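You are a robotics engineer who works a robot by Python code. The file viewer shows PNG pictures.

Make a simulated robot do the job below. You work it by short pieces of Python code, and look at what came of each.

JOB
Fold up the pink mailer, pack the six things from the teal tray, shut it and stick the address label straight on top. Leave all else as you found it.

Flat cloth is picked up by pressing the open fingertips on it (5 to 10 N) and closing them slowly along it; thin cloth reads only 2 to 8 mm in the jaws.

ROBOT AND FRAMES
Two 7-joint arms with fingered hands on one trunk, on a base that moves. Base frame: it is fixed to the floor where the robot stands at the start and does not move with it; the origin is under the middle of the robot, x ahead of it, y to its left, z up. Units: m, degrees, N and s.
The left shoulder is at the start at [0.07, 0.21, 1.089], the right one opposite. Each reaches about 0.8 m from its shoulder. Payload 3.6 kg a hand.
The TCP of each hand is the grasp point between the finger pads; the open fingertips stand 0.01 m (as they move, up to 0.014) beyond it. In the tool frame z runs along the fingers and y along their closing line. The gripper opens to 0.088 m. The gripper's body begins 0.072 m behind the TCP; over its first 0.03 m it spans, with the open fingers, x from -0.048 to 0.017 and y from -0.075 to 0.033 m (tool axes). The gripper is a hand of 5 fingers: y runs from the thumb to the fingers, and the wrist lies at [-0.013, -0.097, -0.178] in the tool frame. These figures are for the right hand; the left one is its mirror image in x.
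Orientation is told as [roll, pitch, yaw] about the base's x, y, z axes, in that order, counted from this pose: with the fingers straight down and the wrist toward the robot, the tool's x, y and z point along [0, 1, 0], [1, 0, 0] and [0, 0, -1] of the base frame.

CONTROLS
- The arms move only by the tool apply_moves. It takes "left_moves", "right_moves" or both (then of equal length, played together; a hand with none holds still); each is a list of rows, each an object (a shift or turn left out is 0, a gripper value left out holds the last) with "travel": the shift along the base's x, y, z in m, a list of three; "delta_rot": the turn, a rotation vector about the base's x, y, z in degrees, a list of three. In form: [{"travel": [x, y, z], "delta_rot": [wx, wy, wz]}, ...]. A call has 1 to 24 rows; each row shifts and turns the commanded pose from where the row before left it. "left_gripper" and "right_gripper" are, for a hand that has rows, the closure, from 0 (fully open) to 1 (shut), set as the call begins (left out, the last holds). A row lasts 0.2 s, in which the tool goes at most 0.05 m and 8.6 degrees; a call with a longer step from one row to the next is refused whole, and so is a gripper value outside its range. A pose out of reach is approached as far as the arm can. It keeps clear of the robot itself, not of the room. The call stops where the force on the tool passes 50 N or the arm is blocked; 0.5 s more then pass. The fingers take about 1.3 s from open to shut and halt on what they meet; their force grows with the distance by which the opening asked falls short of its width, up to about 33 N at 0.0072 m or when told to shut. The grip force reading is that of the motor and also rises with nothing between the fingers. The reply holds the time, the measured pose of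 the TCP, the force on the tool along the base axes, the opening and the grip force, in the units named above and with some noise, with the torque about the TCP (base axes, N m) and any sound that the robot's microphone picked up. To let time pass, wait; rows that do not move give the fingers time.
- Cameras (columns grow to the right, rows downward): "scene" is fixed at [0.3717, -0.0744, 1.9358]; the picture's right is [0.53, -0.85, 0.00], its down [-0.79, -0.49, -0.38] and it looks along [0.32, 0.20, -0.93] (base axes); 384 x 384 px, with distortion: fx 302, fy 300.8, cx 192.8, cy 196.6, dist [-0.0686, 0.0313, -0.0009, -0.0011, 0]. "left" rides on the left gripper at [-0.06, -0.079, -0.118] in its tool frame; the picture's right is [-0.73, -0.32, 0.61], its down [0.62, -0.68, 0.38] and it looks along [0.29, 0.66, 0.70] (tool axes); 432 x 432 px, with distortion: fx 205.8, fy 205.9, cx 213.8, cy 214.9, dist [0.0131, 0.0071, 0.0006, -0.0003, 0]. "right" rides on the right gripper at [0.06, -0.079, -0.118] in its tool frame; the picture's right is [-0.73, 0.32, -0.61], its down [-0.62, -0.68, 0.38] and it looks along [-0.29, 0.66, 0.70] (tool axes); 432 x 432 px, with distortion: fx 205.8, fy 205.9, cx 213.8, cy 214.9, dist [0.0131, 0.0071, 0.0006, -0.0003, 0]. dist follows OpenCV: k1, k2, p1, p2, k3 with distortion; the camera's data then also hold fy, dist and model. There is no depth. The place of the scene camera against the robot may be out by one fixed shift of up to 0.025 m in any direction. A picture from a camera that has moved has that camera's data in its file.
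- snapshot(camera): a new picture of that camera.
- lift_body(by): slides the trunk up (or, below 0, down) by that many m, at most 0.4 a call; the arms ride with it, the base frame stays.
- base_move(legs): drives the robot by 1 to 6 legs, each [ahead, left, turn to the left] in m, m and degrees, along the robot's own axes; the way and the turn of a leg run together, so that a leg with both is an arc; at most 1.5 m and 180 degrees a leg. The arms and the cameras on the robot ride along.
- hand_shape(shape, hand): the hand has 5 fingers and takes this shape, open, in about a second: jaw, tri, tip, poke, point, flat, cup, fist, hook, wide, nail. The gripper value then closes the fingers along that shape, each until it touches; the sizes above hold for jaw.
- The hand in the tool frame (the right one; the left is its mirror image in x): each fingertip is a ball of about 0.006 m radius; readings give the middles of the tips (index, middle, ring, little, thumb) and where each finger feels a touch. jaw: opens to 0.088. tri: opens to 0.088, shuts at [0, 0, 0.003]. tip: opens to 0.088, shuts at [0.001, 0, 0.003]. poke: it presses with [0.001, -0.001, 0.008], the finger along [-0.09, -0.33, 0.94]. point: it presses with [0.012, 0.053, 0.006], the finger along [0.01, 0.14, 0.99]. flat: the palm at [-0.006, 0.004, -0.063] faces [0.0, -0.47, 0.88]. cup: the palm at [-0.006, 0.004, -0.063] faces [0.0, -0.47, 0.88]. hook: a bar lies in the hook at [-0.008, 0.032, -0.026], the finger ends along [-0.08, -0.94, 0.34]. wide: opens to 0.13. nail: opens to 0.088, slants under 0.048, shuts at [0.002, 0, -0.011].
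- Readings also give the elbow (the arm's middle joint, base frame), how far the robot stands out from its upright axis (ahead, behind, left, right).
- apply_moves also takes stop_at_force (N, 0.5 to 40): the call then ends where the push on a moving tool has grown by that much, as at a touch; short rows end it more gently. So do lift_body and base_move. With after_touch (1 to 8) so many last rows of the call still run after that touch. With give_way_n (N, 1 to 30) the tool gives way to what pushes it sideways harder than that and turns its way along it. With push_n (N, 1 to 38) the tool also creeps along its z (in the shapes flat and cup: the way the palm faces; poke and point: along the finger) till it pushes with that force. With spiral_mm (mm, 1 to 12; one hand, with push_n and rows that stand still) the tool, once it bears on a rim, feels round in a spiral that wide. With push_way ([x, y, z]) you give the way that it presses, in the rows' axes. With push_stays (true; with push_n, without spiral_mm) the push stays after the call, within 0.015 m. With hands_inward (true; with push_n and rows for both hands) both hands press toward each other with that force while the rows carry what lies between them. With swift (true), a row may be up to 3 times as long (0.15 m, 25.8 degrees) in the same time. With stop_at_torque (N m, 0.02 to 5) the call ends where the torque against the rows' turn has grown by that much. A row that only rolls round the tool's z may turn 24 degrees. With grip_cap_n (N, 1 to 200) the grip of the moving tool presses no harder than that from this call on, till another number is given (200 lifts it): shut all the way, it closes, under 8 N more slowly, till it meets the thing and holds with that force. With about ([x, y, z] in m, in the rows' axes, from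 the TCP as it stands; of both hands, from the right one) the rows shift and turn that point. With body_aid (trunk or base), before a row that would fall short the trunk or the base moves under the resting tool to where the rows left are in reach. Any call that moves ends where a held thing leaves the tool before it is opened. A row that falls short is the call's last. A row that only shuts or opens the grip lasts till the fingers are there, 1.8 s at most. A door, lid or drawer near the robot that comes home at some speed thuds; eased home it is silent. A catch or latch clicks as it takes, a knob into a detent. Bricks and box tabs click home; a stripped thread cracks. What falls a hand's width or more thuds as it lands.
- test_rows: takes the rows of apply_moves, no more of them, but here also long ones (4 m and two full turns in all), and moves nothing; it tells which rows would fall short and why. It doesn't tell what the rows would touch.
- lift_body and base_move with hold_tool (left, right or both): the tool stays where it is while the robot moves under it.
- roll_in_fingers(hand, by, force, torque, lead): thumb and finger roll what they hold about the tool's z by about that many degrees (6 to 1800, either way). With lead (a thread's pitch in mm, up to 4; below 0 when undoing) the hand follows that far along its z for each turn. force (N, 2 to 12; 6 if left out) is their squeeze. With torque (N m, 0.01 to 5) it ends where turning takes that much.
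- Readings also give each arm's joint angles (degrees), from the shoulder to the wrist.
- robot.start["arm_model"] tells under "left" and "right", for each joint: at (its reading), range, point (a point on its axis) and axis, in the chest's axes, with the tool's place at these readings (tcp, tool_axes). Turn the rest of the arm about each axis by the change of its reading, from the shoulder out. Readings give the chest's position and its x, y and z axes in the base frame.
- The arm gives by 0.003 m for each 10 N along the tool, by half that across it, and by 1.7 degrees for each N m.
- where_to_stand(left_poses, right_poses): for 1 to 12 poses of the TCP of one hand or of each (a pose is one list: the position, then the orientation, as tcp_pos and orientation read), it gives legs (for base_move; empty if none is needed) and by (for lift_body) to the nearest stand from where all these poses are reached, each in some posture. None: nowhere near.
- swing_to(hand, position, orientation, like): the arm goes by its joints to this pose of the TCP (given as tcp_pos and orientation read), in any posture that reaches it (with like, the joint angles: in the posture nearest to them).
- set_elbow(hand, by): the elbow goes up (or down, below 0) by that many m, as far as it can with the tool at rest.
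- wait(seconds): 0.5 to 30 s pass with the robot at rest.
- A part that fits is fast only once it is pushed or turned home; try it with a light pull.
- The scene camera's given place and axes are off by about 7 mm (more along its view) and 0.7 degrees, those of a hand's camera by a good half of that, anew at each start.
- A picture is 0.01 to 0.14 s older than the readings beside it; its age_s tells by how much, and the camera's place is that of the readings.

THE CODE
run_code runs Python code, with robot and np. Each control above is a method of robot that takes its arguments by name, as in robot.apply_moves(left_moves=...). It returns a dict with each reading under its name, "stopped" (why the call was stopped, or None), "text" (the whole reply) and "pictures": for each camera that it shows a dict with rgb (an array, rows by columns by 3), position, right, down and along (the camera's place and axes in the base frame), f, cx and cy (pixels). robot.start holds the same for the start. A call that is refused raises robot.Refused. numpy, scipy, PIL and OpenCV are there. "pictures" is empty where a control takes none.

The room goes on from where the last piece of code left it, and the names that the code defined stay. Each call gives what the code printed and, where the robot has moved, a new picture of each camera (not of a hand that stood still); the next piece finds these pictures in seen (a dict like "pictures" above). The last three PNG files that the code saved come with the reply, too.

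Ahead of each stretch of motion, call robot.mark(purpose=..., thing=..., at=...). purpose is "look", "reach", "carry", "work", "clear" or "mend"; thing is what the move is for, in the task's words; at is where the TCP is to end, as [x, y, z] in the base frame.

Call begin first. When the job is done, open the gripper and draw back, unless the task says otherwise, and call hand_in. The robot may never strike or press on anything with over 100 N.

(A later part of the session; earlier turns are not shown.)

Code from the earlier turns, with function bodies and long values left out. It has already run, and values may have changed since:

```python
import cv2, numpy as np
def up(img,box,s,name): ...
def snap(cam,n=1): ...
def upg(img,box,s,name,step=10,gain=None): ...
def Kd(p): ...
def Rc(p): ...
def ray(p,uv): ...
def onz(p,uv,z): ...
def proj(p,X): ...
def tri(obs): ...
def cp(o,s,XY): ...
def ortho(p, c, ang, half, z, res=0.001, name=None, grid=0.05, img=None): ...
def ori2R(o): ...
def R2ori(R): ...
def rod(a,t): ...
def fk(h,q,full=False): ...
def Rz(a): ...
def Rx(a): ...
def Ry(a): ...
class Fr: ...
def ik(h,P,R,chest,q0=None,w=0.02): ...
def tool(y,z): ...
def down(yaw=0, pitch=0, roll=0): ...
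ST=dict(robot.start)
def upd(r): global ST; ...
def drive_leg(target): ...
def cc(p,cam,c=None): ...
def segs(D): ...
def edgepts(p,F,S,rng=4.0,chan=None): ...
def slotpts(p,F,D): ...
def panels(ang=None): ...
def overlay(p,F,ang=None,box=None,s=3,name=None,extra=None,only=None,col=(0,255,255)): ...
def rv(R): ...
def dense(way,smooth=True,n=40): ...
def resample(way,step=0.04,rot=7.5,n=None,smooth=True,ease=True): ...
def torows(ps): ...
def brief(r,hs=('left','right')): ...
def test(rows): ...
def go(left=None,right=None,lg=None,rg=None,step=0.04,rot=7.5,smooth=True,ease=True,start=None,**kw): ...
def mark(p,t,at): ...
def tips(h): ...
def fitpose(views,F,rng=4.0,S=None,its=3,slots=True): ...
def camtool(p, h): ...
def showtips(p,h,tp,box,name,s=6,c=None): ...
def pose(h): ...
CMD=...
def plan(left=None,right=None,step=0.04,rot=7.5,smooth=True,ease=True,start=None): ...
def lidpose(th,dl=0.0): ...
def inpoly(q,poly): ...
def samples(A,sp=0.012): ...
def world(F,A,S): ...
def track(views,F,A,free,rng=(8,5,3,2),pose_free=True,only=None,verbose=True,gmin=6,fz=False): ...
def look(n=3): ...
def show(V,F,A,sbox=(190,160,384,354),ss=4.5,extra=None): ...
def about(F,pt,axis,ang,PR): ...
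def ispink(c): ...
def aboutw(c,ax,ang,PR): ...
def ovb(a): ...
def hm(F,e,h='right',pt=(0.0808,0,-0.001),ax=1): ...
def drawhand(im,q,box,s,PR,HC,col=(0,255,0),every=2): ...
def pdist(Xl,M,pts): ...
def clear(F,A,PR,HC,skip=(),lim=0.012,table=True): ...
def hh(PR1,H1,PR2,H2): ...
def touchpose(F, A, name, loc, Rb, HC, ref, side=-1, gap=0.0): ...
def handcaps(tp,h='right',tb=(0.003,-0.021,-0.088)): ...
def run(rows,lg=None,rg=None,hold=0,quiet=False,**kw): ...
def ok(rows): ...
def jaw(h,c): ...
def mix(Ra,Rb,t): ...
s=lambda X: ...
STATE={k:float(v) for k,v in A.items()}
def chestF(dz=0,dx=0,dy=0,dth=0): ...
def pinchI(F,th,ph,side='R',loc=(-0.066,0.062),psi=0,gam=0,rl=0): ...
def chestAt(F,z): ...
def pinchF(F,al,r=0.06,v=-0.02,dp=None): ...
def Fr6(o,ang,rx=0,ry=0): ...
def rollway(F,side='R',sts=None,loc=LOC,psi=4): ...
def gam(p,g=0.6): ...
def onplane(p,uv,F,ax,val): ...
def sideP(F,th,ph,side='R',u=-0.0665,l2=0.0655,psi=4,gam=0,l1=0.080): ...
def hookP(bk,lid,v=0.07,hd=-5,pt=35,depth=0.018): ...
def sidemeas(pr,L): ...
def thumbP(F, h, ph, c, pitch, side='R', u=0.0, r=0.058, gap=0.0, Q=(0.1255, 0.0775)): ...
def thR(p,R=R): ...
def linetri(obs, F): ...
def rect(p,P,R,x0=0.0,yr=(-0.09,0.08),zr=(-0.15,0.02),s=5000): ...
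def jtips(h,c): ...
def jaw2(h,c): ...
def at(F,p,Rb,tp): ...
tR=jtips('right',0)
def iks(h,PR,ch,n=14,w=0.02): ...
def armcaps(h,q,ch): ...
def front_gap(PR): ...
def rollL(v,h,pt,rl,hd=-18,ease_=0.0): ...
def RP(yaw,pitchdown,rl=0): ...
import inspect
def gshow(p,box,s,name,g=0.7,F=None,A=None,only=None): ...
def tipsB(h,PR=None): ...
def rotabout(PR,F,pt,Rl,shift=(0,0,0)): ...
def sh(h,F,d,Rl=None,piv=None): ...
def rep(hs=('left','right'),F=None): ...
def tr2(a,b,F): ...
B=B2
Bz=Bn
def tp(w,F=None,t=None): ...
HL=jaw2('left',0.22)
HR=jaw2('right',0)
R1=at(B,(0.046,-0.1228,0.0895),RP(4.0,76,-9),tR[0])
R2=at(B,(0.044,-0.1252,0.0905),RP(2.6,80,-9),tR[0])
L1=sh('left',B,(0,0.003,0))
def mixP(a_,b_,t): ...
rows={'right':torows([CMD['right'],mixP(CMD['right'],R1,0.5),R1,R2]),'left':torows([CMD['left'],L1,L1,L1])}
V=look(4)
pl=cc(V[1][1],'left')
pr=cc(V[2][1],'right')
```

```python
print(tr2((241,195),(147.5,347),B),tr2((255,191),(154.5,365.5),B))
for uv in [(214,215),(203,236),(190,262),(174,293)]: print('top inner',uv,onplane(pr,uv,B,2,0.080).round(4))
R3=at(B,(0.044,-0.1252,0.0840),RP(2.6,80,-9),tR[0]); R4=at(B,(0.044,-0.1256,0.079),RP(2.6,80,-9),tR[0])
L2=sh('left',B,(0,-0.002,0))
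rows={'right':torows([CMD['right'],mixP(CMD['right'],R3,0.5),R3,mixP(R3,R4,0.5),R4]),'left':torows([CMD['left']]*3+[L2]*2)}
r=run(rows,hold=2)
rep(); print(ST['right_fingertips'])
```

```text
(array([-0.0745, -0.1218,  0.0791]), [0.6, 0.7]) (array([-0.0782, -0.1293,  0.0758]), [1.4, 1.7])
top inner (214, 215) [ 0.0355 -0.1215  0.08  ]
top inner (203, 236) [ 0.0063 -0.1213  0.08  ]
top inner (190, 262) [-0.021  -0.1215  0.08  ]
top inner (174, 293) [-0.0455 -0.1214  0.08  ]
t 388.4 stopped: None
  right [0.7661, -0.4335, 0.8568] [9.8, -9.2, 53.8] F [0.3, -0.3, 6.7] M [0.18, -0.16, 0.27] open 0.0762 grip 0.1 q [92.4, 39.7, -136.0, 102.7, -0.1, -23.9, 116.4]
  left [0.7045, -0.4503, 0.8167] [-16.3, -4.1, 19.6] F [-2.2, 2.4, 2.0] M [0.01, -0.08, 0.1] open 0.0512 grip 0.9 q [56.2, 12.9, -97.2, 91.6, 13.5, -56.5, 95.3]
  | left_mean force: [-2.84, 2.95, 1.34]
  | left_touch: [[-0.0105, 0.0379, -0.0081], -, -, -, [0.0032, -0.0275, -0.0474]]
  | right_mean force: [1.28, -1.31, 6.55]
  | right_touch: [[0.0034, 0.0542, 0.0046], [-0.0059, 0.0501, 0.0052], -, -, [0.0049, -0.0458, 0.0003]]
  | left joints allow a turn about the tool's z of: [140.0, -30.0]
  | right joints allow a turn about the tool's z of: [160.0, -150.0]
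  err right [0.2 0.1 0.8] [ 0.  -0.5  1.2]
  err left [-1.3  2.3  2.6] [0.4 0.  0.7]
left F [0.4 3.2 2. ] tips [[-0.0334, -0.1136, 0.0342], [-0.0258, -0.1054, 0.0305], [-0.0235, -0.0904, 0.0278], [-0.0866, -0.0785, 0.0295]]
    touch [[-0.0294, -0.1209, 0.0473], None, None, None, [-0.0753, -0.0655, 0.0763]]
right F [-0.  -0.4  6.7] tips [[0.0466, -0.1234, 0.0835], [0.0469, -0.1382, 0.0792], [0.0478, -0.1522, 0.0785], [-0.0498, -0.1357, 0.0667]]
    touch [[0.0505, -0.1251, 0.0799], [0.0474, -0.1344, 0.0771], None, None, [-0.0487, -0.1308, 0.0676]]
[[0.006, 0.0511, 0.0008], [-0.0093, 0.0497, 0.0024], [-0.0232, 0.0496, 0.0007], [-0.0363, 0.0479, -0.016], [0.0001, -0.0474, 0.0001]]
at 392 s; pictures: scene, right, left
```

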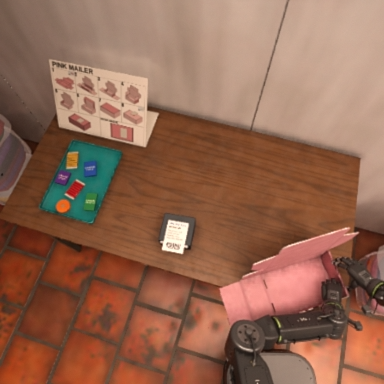

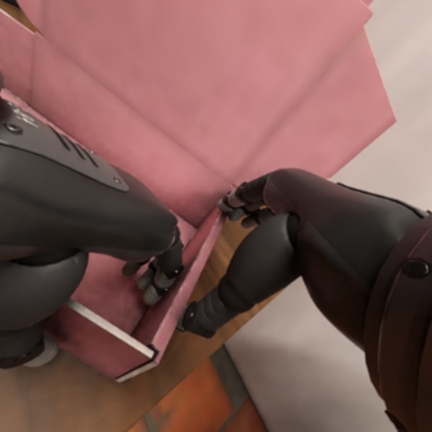

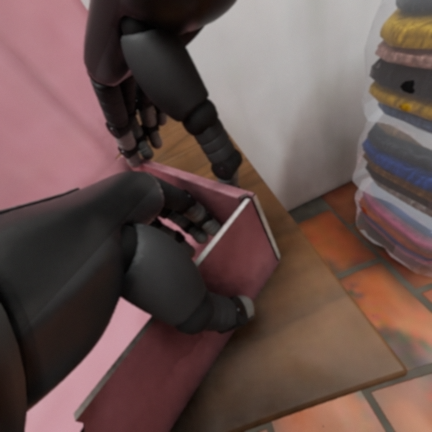

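```python
V=look(3); pl=cc(V[1][1],'left'); pr=cc(V[2][1],'right')
gshow(pl,(100,120,300,300),5,'a.png'); gshow(pr,(100,170,260,400),4.4,'b.png')
Bn,An=track(V,Bz,STATE,['back','front','lid'],only=['bottom','back','front','lid','dL','dR','tuck','sL','iL','eBL','eFL'])
```

```text
track [-0.1743 -0.0676] 32.4 {'back': 90.1, 'front': 88.1, 'lid': -8.6} med 0.34 [104, 7, 22]
at 397 s; pictures: a.png, b.png
```

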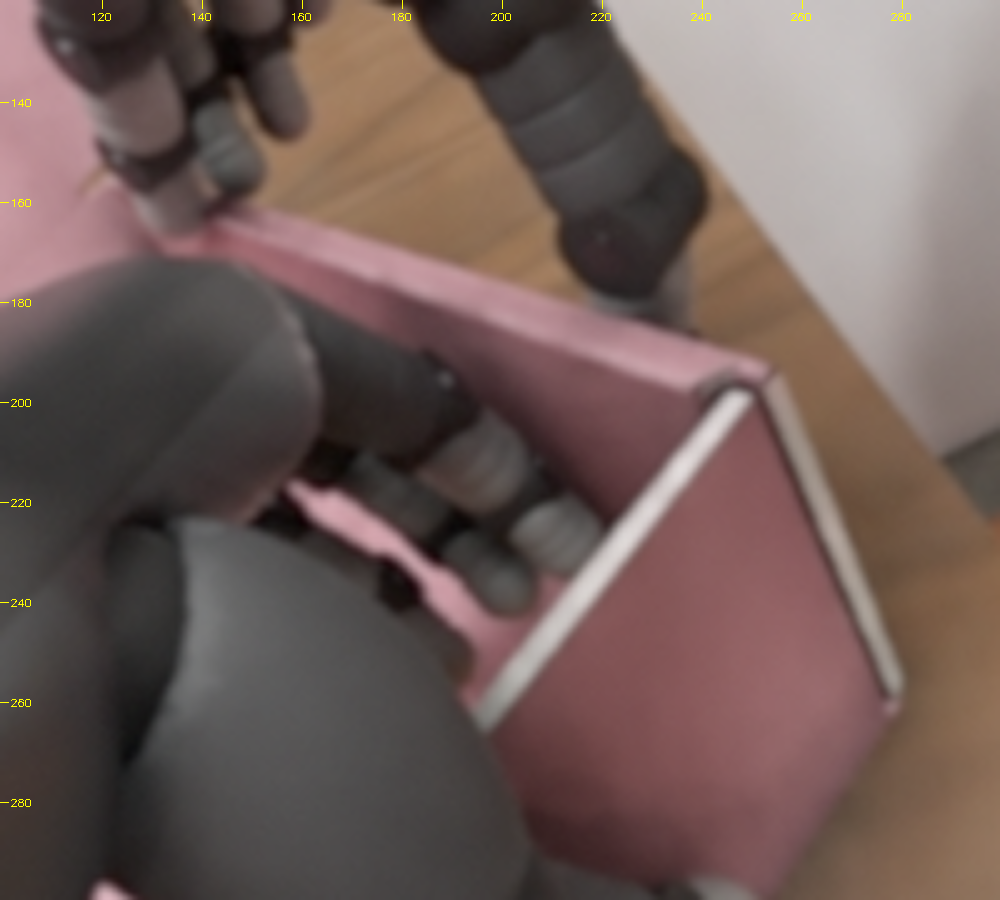

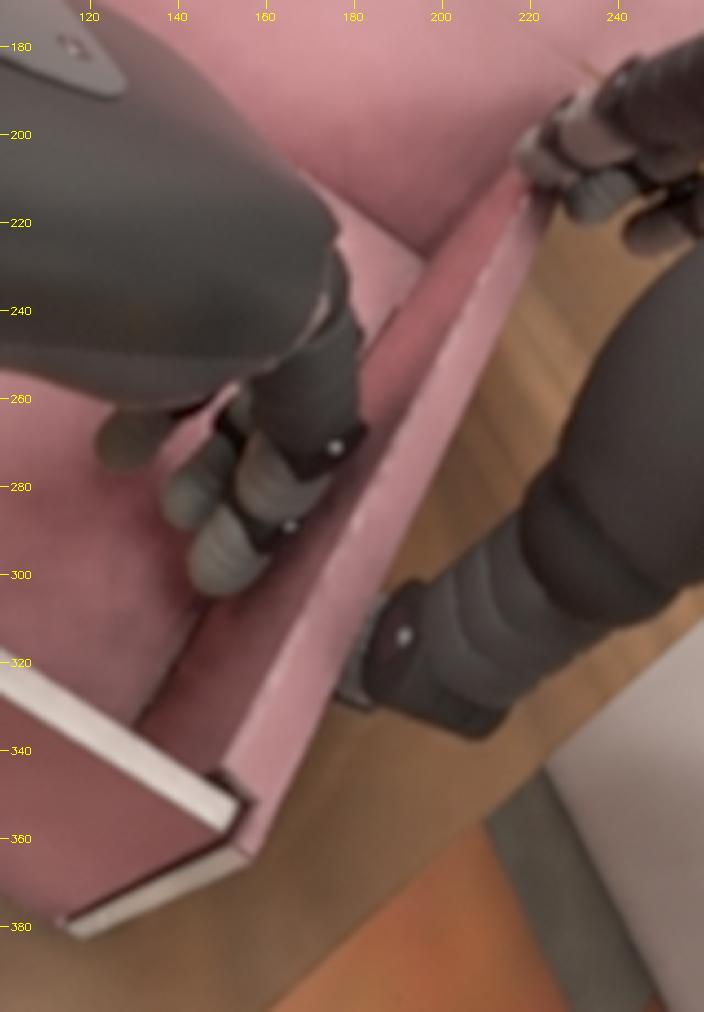

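```python
R5=at(B,(0.044,-0.1272,0.0745),RP(2.0,82,-9),tR[0])
rows={'right':torows(resample([CMD['right'],R5],0.002,1,3,False,False))}
r=run(rows,hold=2)
rep(); print(ST['right_fingertips'],B.R.T@np.array(ST['right_moment']))
V=look(3); pl=cc(V[1][1],'left'); pr=cc(V[2][1],'right')
gshow(pl,(100,120,300,300),5,'a.png'); gshow(pr,(100,170,260,400),4.4,'b.png')
```

```text
t 400.1 stopped: None
  right [0.7665, -0.4335, 0.8571] [7.6, -10.1, 53.1] F [-0.2, -3.2, 17.6] M [0.52, -0.41, 0.3] open 0.0762 grip 0.1 q [91.0, 40.8, -133.0, 103.9, 3.7, -27.4, 110.1]
  | left_mean force: [-5.5, 1.98, -0.48]
  | left_touch: [[-0.0068, 0.0413, 0.006], -, -, -, -]
  | right_mean force: [0.4, -3.11, 17.67]
  | right_touch: [[0.0025, 0.0534, 0.0051], [-0.006, 0.0529, 0.009], -, -, [0.0025, -0.0476, 0.0014]]
  | right joints allow a turn about the tool's z of: [160.0, -330.0]
  err right [-1.   1.8  4.8] [ 0.5 -1.   1.2]
left F [-2.9  6.9 -0.4] tips [[-0.0322, -0.1176, 0.0319], [-0.0215, -0.109, 0.0292], [-0.014, -0.0966, 0.0293], [-0.0965, -0.0754, 0.0276]]
    touch [[-0.0287, -0.123, 0.0315], None, None, None, None]
right F [-2.6 -1.9 17.6] tips [[0.0461, -0.1238, 0.0811], [0.0481, -0.138, 0.0776], [0.0482, -0.1524, 0.0785], [-0.0481, -0.1364, 0.0658]]
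    touch [[0.0506, -0.1261, 0.0782], [0.0514, -0.134, 0.0732], None, None, [-0.0493, -0.1327, 0.0642]]
[[0.0056, 0.0496, 0.0019], [-0.0091, 0.0502, 0.0036], [-0.0232, 0.0496, 0.0007], [-0.0363, 0.0479, -0.016], [-0.0011, -0.0464, -0.0005]] [ 0.0184 -0.6619  0.3   ]
at 406 s; pictures: scene, left, a.png, b.png
```

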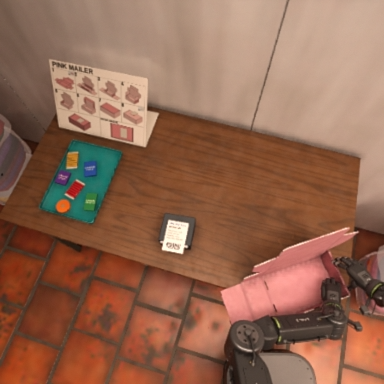

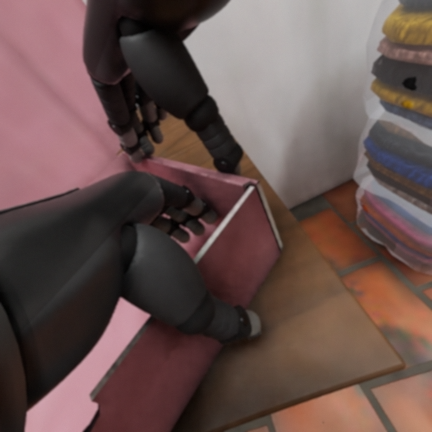

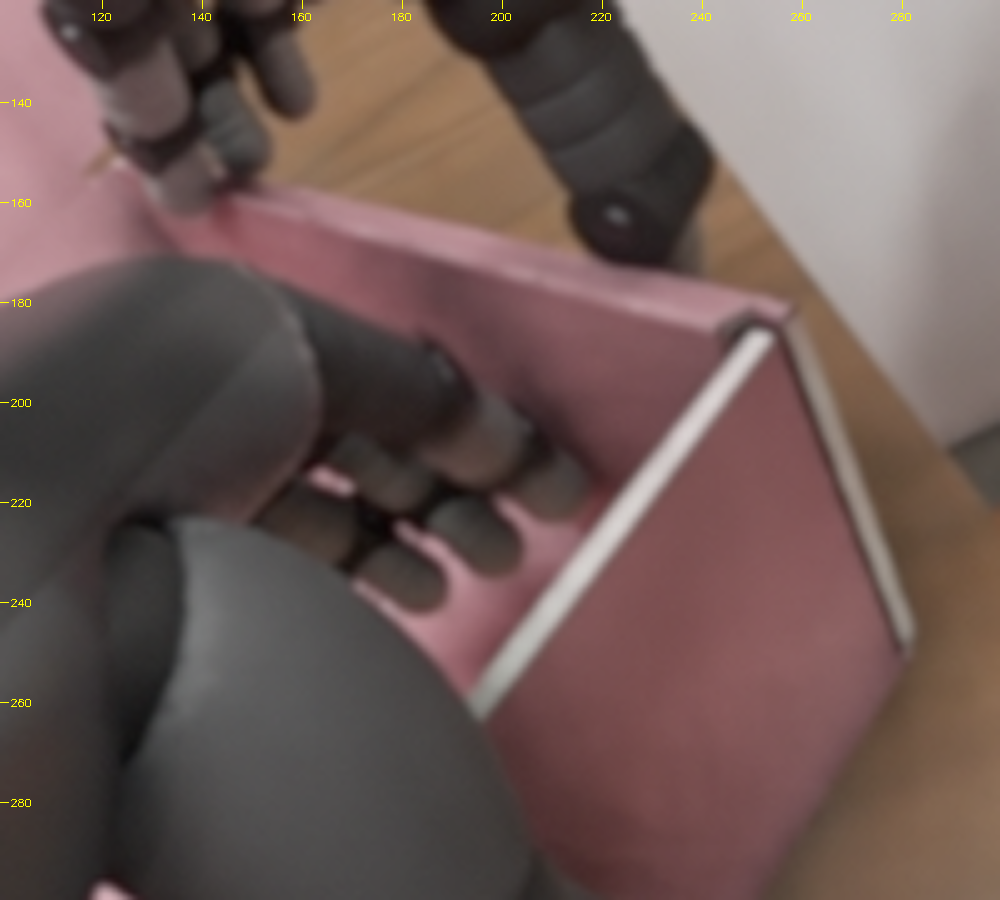

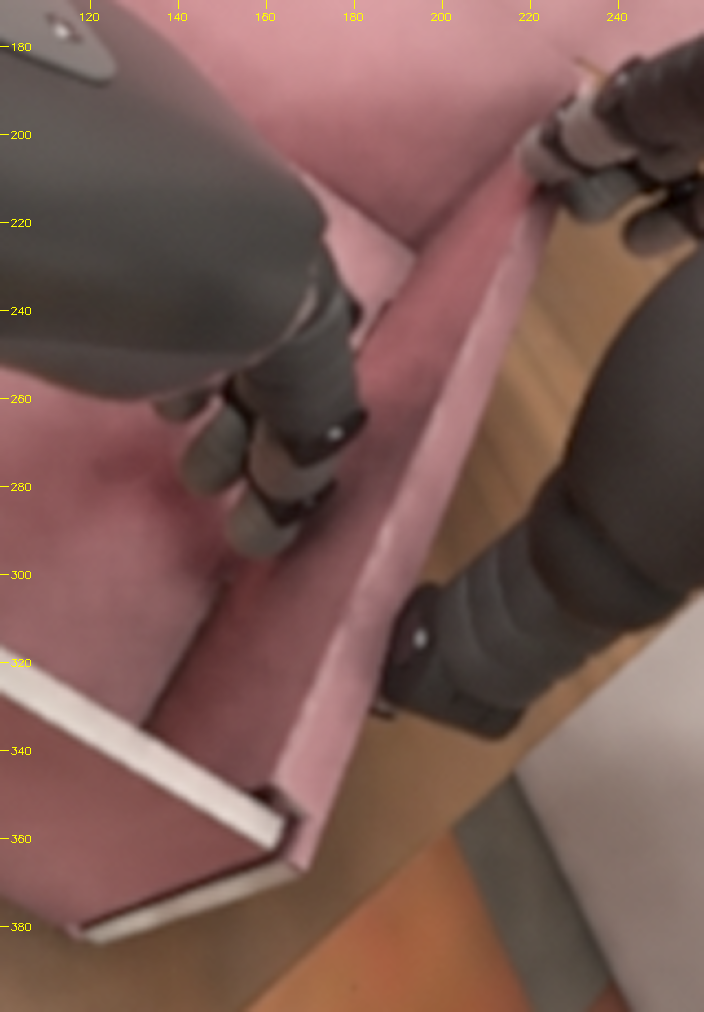

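```python
PRl=pose('left'); PRr=pose('right'); print(set(HR[2]))
print(ST['left_fingertips'],ST['left_opening'])
tLc=np.array(ST['left_fingertips'])
print('CMD L idx',tp(CMD['left'],t=tLc)[[0,4]].round(4),'actual',tp(PRl,t=tLc)[[0,4]].round(4))
Bz2=Fr([Bn.o[0],Bn.o[1],Bz.o[2]],Bn.ang)
for du,dh in ((0,0),(-0.010,-0.004),(-0.014,-0.008),(-0.016,-0.011)):
    w=(PRl[0]+B.R@np.array([du,0.003,dh]),PRl[1])
    print(du,dh,tp(w,t=tLc)[[0,4]].round(4).tolist(),clear(Bz2,STATE,w,HL,skip=('sR','iR','eBR','eFR')),hh(w,HL,PRr,HR))
test({'left':torows([CMD['left'],sh('left',B,(-0.014,0.004,-0.006))])})
```

```text
{np.str_('f1m'), np.str_('t'), np.str_('tm'), np.str_('f1'), np.str_('flange'), np.str_('f2'), np.str_('palm'), np.str_('t0'), np.str_('f1p'), np.str_('f0'), np.str_('f0m'), np.str_('wrist'), np.str_('f0p'), np.str_('f2m'), np.str_('tb'), np.str_('f3'), np.str_('cam'), np.str_('f2p'), np.str_('f3m'), np.str_('f3p')}
[[-0.0042, 0.0356, 0.0044], [0.0089, 0.0403, 0.0037], [0.0228, 0.0405, -0.0005], [0.0359, 0.0422, -0.0128], [-0.0008, -0.0413, 0.0025]] 0.0666
CMD L idx [[-0.0304 -0.1208  0.0309]
 [-0.0941 -0.0778  0.0264]] actual [[-0.03   -0.1162  0.0318]
 [-0.0944 -0.0743  0.0275]]
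0 0 [[-0.03, -0.1132, 0.0318], [-0.0944, -0.0713, 0.0275]] {'front': (-2, 'tb')} (20, 'cam', 'cam')
-0.01 -0.004 [[-0.04, -0.1132, 0.0278], [-0.1044, -0.0713, 0.0235]] {'front': (4, 'tb')} (19, 'f0m', 't0')
-0.014 -0.008 [[-0.044, -0.1132, 0.0238], [-0.1084, -0.0713, 0.0195]] {'front': (6, 'tb')} (18, 'f0m', 't0')
-0.016 -0.011 [[-0.046, -0.1132, 0.0208], [-0.1104, -0.0713, 0.0165]] {'front': (6, 'tb'), 'table': (11, 't0')} (17, 'f0m', 't0')
TEST 1 rows: every row is in reach
left fingertips at the last pose, as now bent (base frame): [[0.733, -0.451, 0.813], [0.728, -0.439, 0.808], [0.725, -0.425, 0.808], [0.718, -0.411, 0.815], [0.655, -0.474, 0.805]]
at 410 s; pictures: scene
```

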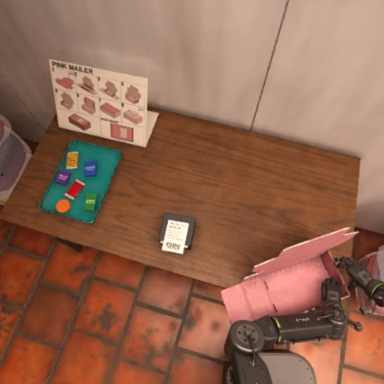

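```python
La=sh('left',B,(-0.001,0.004,0)); Lb=sh('left',B,(-0.014,0.005,-0.008))
mark('work','right inner wall: press it out against the ears',Lb[0])
r=run({'left':torows([CMD['left'],La,mixP(La,Lb,0.33),mixP(La,Lb,0.66),Lb])},hold=2)
rep()
V=look(3); pl=cc(V[1][1],'left'); pr=cc(V[2][1],'right')
gshow(pl,(80,100,320,320),4,'a.png'); gshow(pr,(100,170,260,400),4.4,'b.png')
```

```text
t 411.8 stopped: None
  left [0.6925, -0.4599, 0.8101] [-16.3, -4.1, 19.6] F [-1.6, 1.6, -0.3] M [0.03, 0.02, 0.06] open 0.0668 grip 0.1 q [54.7, 13.2, -97.4, 93.7, 11.5, -58.3, 96.3]
  | left_mean force: [-1.87, 3.28, 0.42]
  | left_touch: [[-0.0098, 0.0427, 0.0088], -, -, -, -]
  | right_mean force: [4.2, -1.77, 18.74]
  | right_touch: [[0.0019, 0.0529, 0.0052], [-0.0062, 0.0516, 0.0082], -, -, [0.0018, -0.0482, 0.0007]]
  | left joints allow a turn about the tool's z of: [160.0, -30.0]
  err left [-1.1 -0.4  2.3] [0.5 0.  0.7]
left F [ 0.2  2.3 -0.3] tips [[-0.0435, -0.1189, 0.0264], [-0.0344, -0.1062, 0.0224], [-0.0269, -0.0938, 0.0225], [-0.1093, -0.0723, 0.0204]]
    touch [[-0.0423, -0.124, 0.0229], None, None, None, None]
right F [ 1.4 -3.1 17.6] tips [[0.045, -0.1252, 0.0808], [0.0465, -0.1388, 0.0784], [0.0473, -0.1528, 0.0787], [-0.0501, -0.1366, 0.0639]]
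    touch [[0.0493, -0.1272, 0.0781], [0.0492, -0.1348, 0.0739], None, None, [-0.0508, -0.1334, 0.0645]]
at 417 s; pictures: scene, left, a.png, b.png
```

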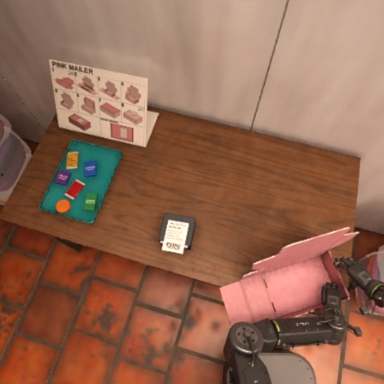

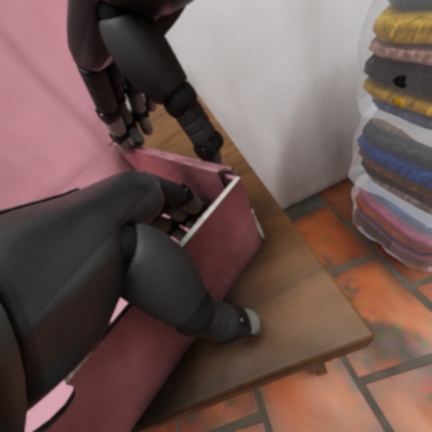

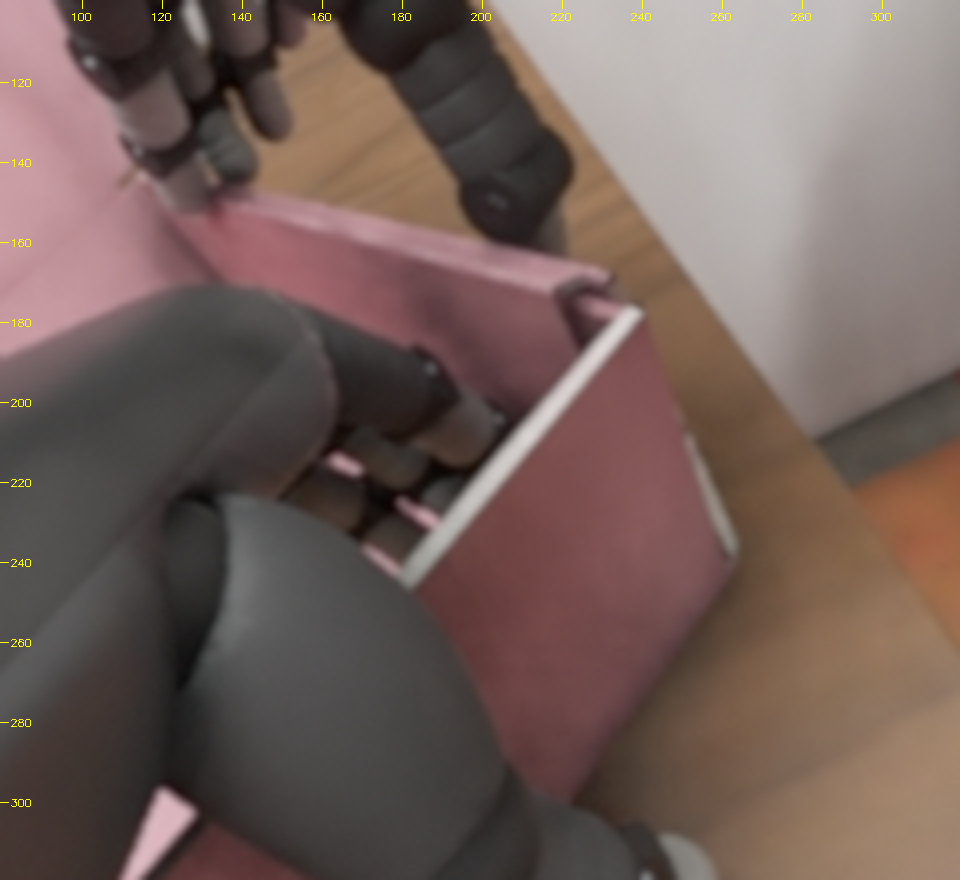

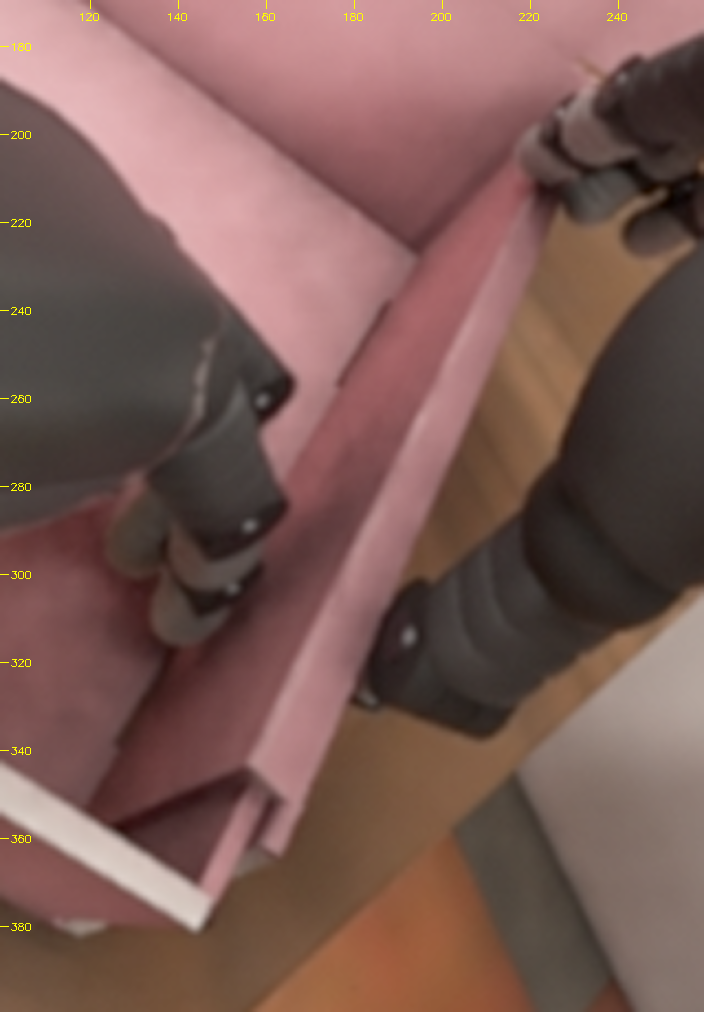

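```python
V=look(10); pl=cc(V[1][1],'left'); pr=cc(V[2][1],'right')
gshow(pr,(155,210,215,290),12,'a.png',0.8); gshow(pr,(105,305,175,390),11,'b.png',0.6); gshow(pl,(205,155,275,250),10,'c.png')
```

```text
at 428 s; pictures: a.png, b.png, c.png
```

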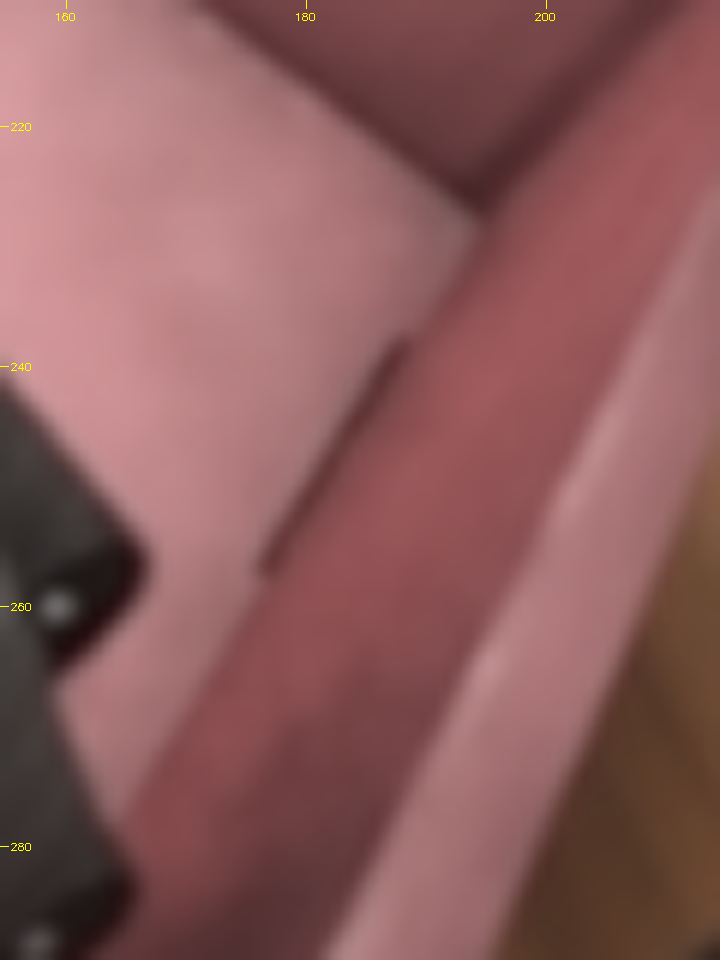

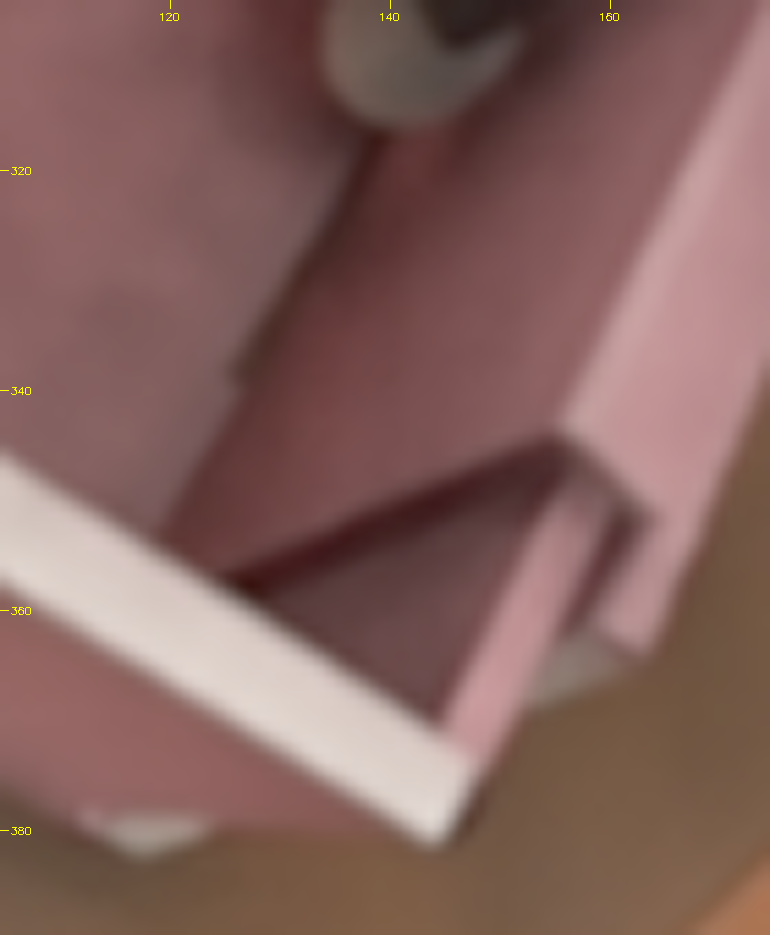

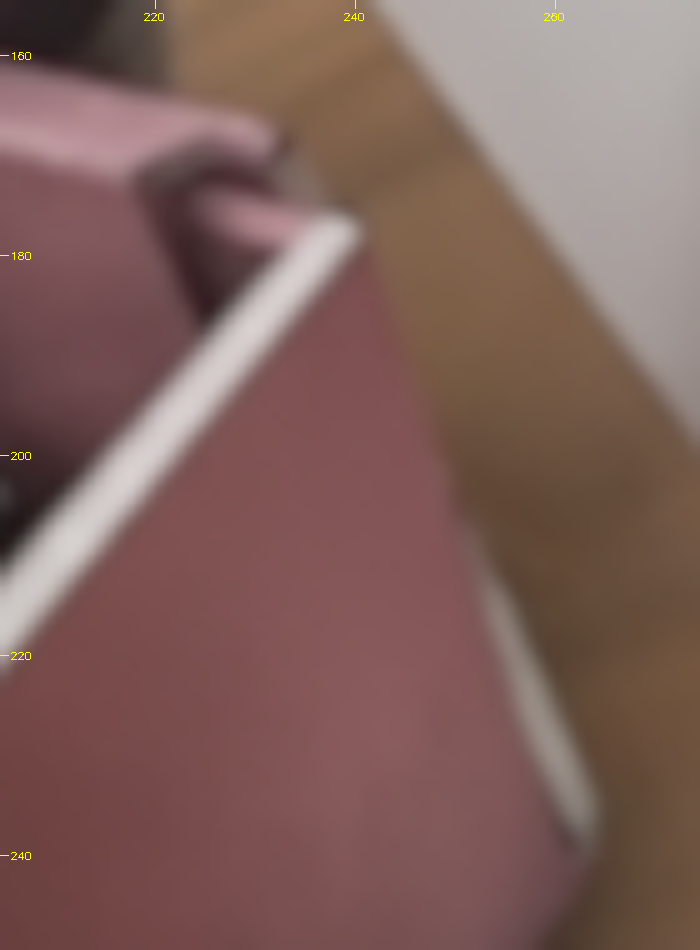

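```python
for nm,a_,b_ in [('inner corner',(217.5,172),(155.5,343.5)),('notch',(226,167.5),(164,351)),('outer top front',(233,168),(163,364.5)),('front wall top outer',(240.5,177.5),(144.5,382)),('ear top at wall',(234,177.5),(147,372.5)),('ear top at bridge',(225,175),(157.5,350)),('outer foot',(264.5,236),(118,382.5))]:
    print(nm,tr2(a_,b_,B))
for uv in [(188,237.5),(176,257),(194.5,228),(177.5,258),(165,277),(126.5,340),(119,353)]: print(uv,onplane(pr,uv,B,2,0.0).round(4))
Bn,An=track(V,Bz,{**STATE,'front':80},['back','front','lid'],only=['bottom','back','front','lid','dL','dR','tuck','sL','iL','eBL','eFL'])
print('cam',B.inv(pr['position']))
```

```text
inner corner (array([-0.0749, -0.1219,  0.0815]), [0.4, 0.6])
notch (array([-0.0751, -0.1279,  0.0792]), [0.9, 1.2])
outer top front (array([-0.0791, -0.1297,  0.0784]), [0.1, 0.1])
front wall top outer (array([-0.0869, -0.1255,  0.0771]), [0.1, 0.1])
ear top at wall (array([-0.0839, -0.1244,  0.0777]), [0.7, 1.0])
ear top at bridge (array([-0.0748, -0.1256,  0.0758]), [0.3, 0.4])
outer foot (array([-0.0788, -0.1311,  0.0038]), [0.1, 0.2])
(188, 237.5) [ 0.0651 -0.1252  0.    ]
(176, 257) [ 0.0314 -0.1242  0.    ]
(194.5, 228) [ 0.0853 -0.1265  0.    ]
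(177.5, 258) [ 0.0314 -0.1261  0.    ]
(165, 277) [ 0.0043 -0.1245  0.    ]
(126.5, 340) [-0.0558 -0.1226  0.    ]
(119, 353) [-0.0646 -0.1226  0.    ]
track [-0.1705 -0.0639] 32.9 {'back': 93.9, 'front': 79.6, 'lid': -12.7} med 0.41 [149, 1, 37]
cam [-0.1083 -0.0934  0.1841]
at 428 s; pictures: none, as the robot has not moved
```

```python
R6=at(B,(0.044,-0.1285,0.0700),RP(1.6,86,-9),tR[0])
print(hh(R6,HR,pose('left'),HL))
rows={'right':torows(resample([CMD['right'],R6],0.002,1.5,3,False,False))}
r=run(rows,hold=2)
rep(); print(ST['right_fingertips'],B.R.T@np.array(ST['right_moment']))
V=look(3); pl=cc(V[1][1],'left'); pr=cc(V[2][1],'right')
gshow(pl,(100,120,280,260),5,'a.png'); gshow(pr,(100,170,260,400),4.4,'b.png')
```

```text
(13, 't0', 'f0m')
t 432.3 stopped: None
  right [0.7666, -0.4338, 0.8569] [3.5, -10.7, 53.1] F [-0.1, -2.5, 21.1] M [0.67, -0.61, 0.4] open 0.0759 grip 0.0 q [88.2, 41.0, -129.6, 104.9, 6.3, -33.1, 103.5]
  | left_mean force: [-2.77, 1.75, -0.41]
  | left_touch: [[-0.008, 0.0441, 0.0095], -, -, -, -]
  | right_mean force: [0.08, -2.06, 21.18]
  | right_touch: [[0.0029, 0.0545, 0.0046], [-0.0059, 0.054, 0.009], -, -, [0.0027, -0.047, -0.0011]]
  | right joints allow a turn about the tool's z of: [130.0, -330.0]
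  err right [-1.7  1.8  9.7] [ 0.9 -1.4  1.5]
left F [0.2 4.3 0.2] tips [[-0.0408, -0.1179, 0.027], [-0.0345, -0.1058, 0.023], [-0.0269, -0.0934, 0.0231], [-0.1093, -0.072, 0.021]]
    touch [[-0.0402, -0.1231, 0.0225], None, None, None, None]
right F [-2.  -1.5 21.1] tips [[0.0451, -0.125, 0.0811], [0.0457, -0.1389, 0.0794], [0.0462, -0.1529, 0.0806], [-0.0506, -0.1356, 0.0661]]
    touch [[0.05, -0.1264, 0.0792], [0.0509, -0.1349, 0.0743], None, None, [-0.0506, -0.1325, 0.0662]]
[[0.0047, 0.0501, 0.002], [-0.0093, 0.0496, 0.0028], [-0.0232, 0.0496, 0.0007], [-0.0363, 0.0479, -0.016], [-0.0004, -0.0471, -0.0012]] [-0.039  -0.9053  0.4   ]
at 438 s; pictures: scene, right, a.png, b.png
```

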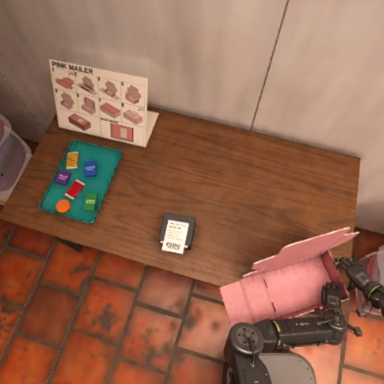

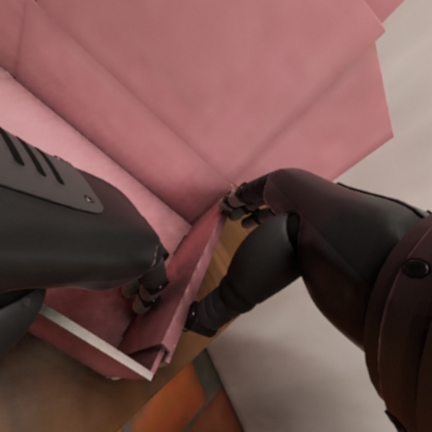

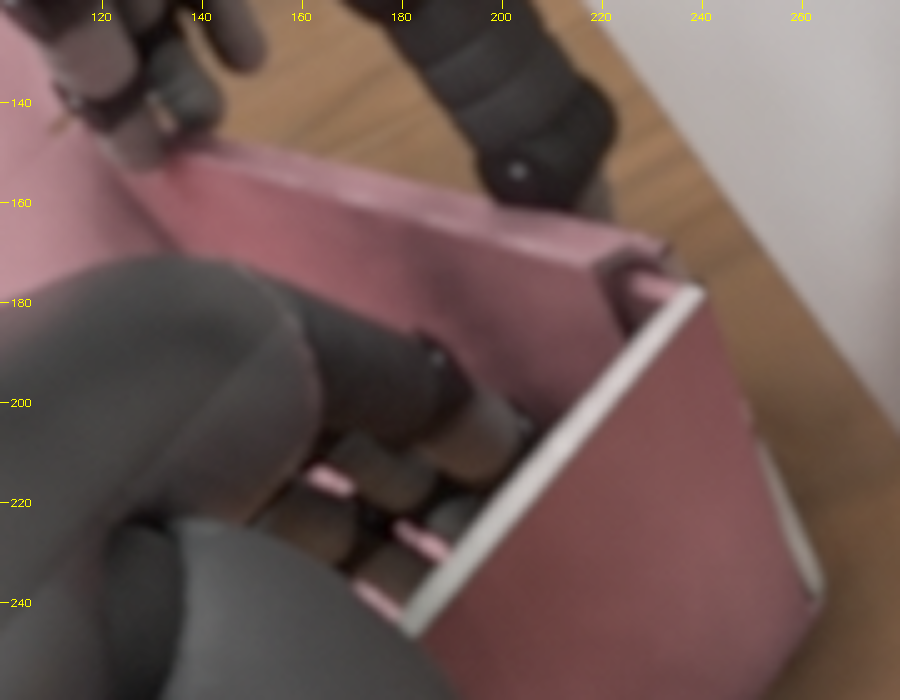

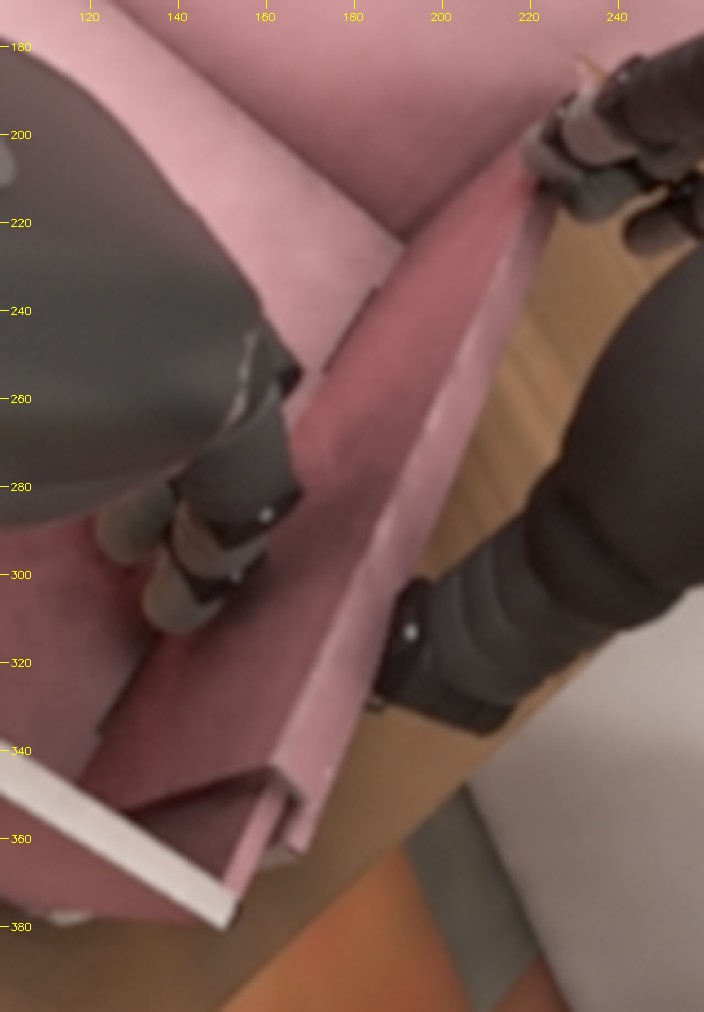

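```python
print(tp(CMD['right'])[[0,1,4]].round(4).tolist())
Ra=at(B,(0.044,-0.1285,0.082),RP(1.3,86,-11),tR[0]); Rb_=at(B,(0.044,-0.1290,0.0900),RP(1.0,86,-13),tR[0]); Rc=at(B,(0.044,-0.1312,0.0915),RP(-0.3,86,-13),tR[0])
for w in (Ra,Rb_,Rc): print(tp(w)[[0,1,4]].round(4).tolist(),hh(w,HR,pose('left'),HL))
r=run({'right':torows([CMD['right'],mixP(CMD['right'],Ra,.5),Ra,Rb_,Rc])},hold=1)
rep(); print(ST['right_fingertips'])
V=look(4); pl=cc(V[1][1],'left'); pr=cc(V[2][1],'right')
gshow(pl,(100,120,280,260),5,'a.png'); gshow(pr,(100,170,260,400),4.4,'b.png')
```

```text
[[0.044, -0.1285, 0.07], [0.0457, -0.1424, 0.0682], [-0.0537, -0.1363, 0.0552]]
Traceback (most recent call last):
  File "code148", line 3, in <module>
    for w in (Ra,Rb_,Rc): print(tp(w)[[0,1,4]].round(4).tolist(),hh(w,HR,pose('left'),HL))
                                                                         ~~~~^^^^^^^^
  File "code20", line 6, in pose
    ps=[camtool(robot.snapshot(camera=h)['pictures'][h],h) for i in range(3)]
        ~~~~~~~^^^^^^^^^^^^^^^^^^^^^^^^^^^^^^^^^^^^^^^^^^^
  File "code18", line 6, in camtool
    Rct=Rt0.T@Rc(p0); pt=np.array([sg*0.06,-0.079,-0.118])
              ~~^^^^
TypeError: 'tuple' object is not callable
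at 440 s; pictures: none, as the robot has not moved
```

```python
import linecache
w_a,w_b,w_c=Ra,Rb_,Rc
def Rc(p): return np.array([p['right'],p['down'],p['along']],float).T
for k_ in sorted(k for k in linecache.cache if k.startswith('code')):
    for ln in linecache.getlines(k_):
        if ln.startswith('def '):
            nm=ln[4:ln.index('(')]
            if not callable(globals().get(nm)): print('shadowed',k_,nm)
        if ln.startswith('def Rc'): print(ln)
print(pose('right')[0],ST['right_tcp_pos'])
PRl=pose('left')
for w in (w_a,w_b,w_c): print(tp(w)[[0,1,4]].round(4).tolist(),hh(w,HR,PRl,HL))
r=run({'right':torows([CMD['right'],mixP(CMD['right'],w_a,.5),w_a,w_b,w_c])},hold=1)
rep(); print(ST['right_fingertips'])
V=look(4); pl=cc(V[1][1],'left'); pr=cc(V[2][1],'right')
gshow(pl,(100,120,280,260),5,'a.png'); gshow(pr,(100,170,260,400),4.4,'b.png')
```

```text
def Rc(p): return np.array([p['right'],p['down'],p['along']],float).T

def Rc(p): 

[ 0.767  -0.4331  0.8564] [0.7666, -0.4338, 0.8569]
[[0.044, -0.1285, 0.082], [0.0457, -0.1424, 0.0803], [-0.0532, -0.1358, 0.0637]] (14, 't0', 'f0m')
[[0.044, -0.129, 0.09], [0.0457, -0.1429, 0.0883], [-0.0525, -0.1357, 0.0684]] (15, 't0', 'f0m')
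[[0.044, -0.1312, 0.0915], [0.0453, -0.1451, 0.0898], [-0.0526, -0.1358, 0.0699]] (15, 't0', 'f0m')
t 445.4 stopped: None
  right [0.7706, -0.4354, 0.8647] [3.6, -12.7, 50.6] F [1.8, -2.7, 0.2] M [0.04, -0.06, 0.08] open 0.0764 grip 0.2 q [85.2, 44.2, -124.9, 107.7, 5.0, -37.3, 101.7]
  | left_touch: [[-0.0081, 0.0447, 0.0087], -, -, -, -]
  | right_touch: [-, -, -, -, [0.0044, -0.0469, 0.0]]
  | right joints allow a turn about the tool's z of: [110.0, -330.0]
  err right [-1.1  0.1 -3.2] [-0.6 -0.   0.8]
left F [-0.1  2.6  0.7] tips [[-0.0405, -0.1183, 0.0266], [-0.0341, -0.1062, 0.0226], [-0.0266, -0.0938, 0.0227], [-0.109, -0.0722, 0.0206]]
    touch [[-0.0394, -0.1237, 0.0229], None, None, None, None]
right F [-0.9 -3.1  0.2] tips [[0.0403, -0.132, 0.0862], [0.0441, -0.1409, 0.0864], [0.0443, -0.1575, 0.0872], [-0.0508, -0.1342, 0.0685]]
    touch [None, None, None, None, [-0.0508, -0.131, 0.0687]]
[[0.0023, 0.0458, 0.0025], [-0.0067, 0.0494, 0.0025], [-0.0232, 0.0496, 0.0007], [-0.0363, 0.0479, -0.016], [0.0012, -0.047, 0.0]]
at 452 s; pictures: scene, right, a.png, b.png
```

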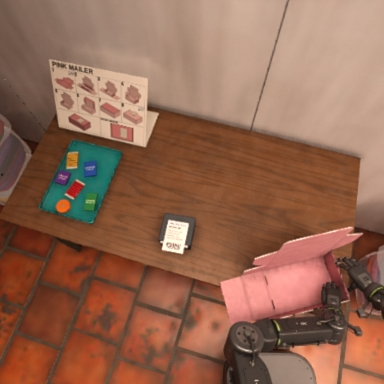

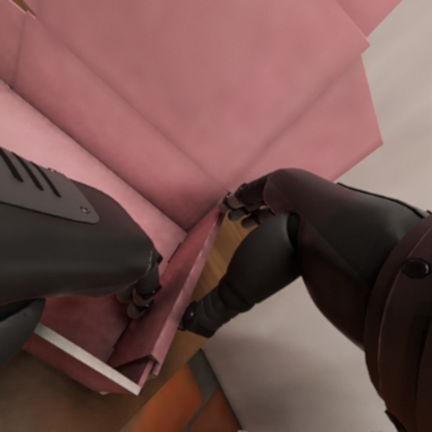

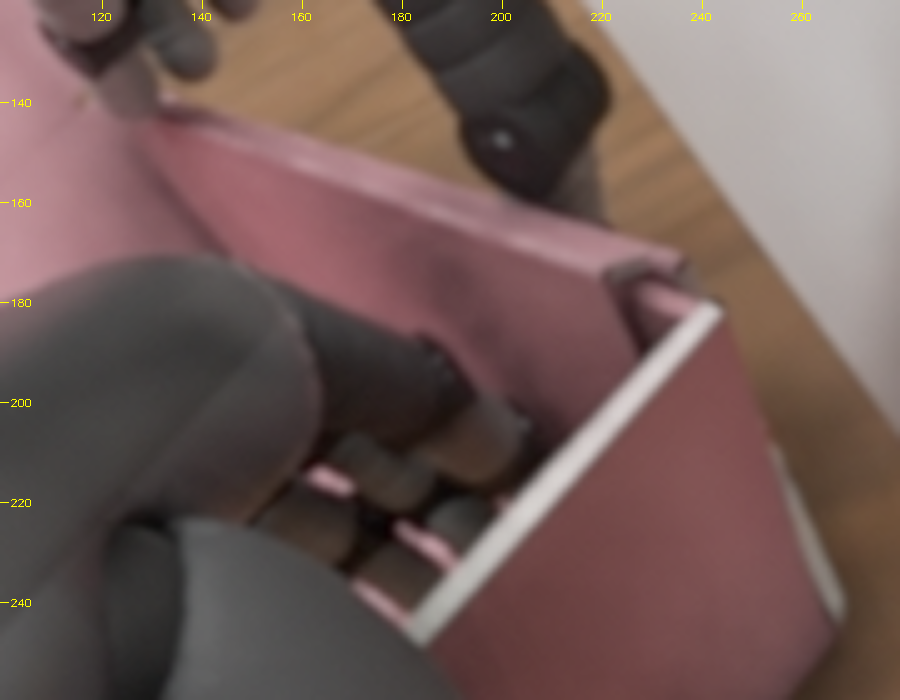

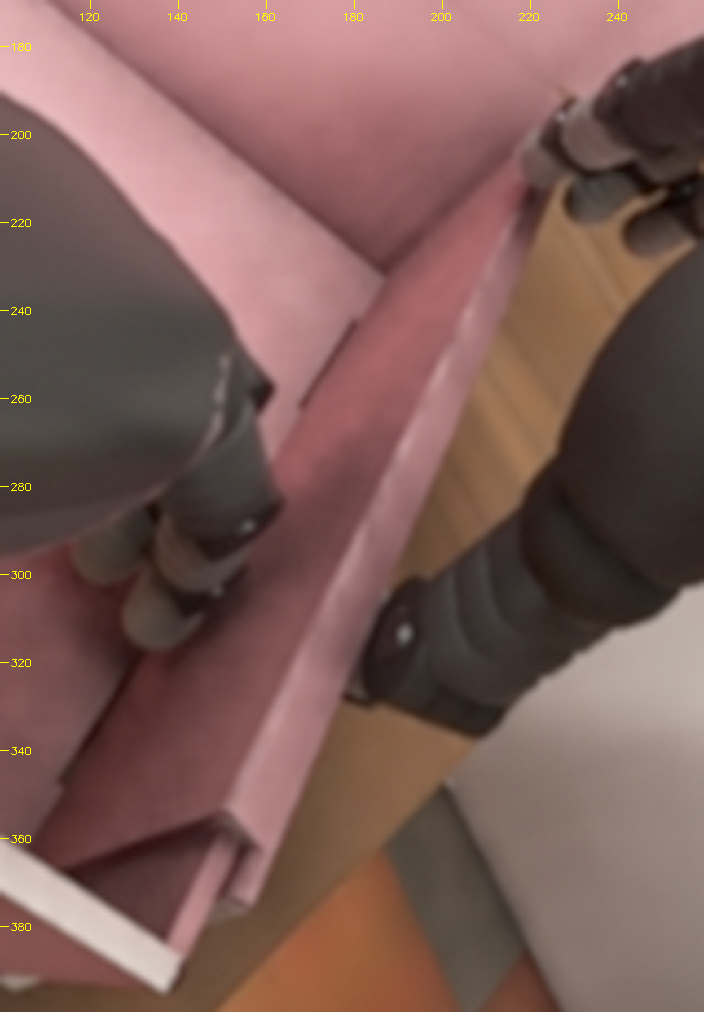

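```python
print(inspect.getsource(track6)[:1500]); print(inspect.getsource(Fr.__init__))
for nm,a_,b_ in [('inner corner',(220,174.5),(151,354)),('notch',(228.5,170),(159,361)),('outer top front',(236,171),(156,376)),('front wall top outer',(244,182),(138,395.5)),('outer foot',(268.5,241),(103,394))]:
    print(nm,tr2(a_,b_,B))
def linefit3(obsL,obsR,F):
    ns=[];os_=[]
    for p,(u1,u2) in ((pl,obsL),(pr,obsR)):
        n_=np.cross(ray(p,u1),ray(p,u2)); ns.append(F.R.T@n_/np.linalg.norm(n_)); os_.append(F.inv(p['position']))
    out=[]
    for u in(-0.075,0,0.045):
        M=np.array([n_[1:] for n_ in ns]); b_=np.array([n_@o-n_[0]*u for n_,o in zip(ns,os_)]); out.append(np.r_[u,np.linalg.solve(M,b_)].round(4).tolist())
    return out
print(linefit3(((140,145.5),(220,174.5)),((214,219),(151,354)),B))
for uv in [(187,232),(181,243),(168.5,262),(162,275),(114,348)]: print(uv,onplane(pr,uv,B,2,0.0).round(4))
r=upd(robot.wait(seconds=0.5)); rep(); print(ST['right_fingertips'])
```

```text
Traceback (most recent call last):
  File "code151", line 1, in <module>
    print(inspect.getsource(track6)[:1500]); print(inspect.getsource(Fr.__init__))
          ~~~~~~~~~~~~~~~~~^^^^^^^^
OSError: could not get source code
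at 452 s; pictures: none, as the robot has not moved
```

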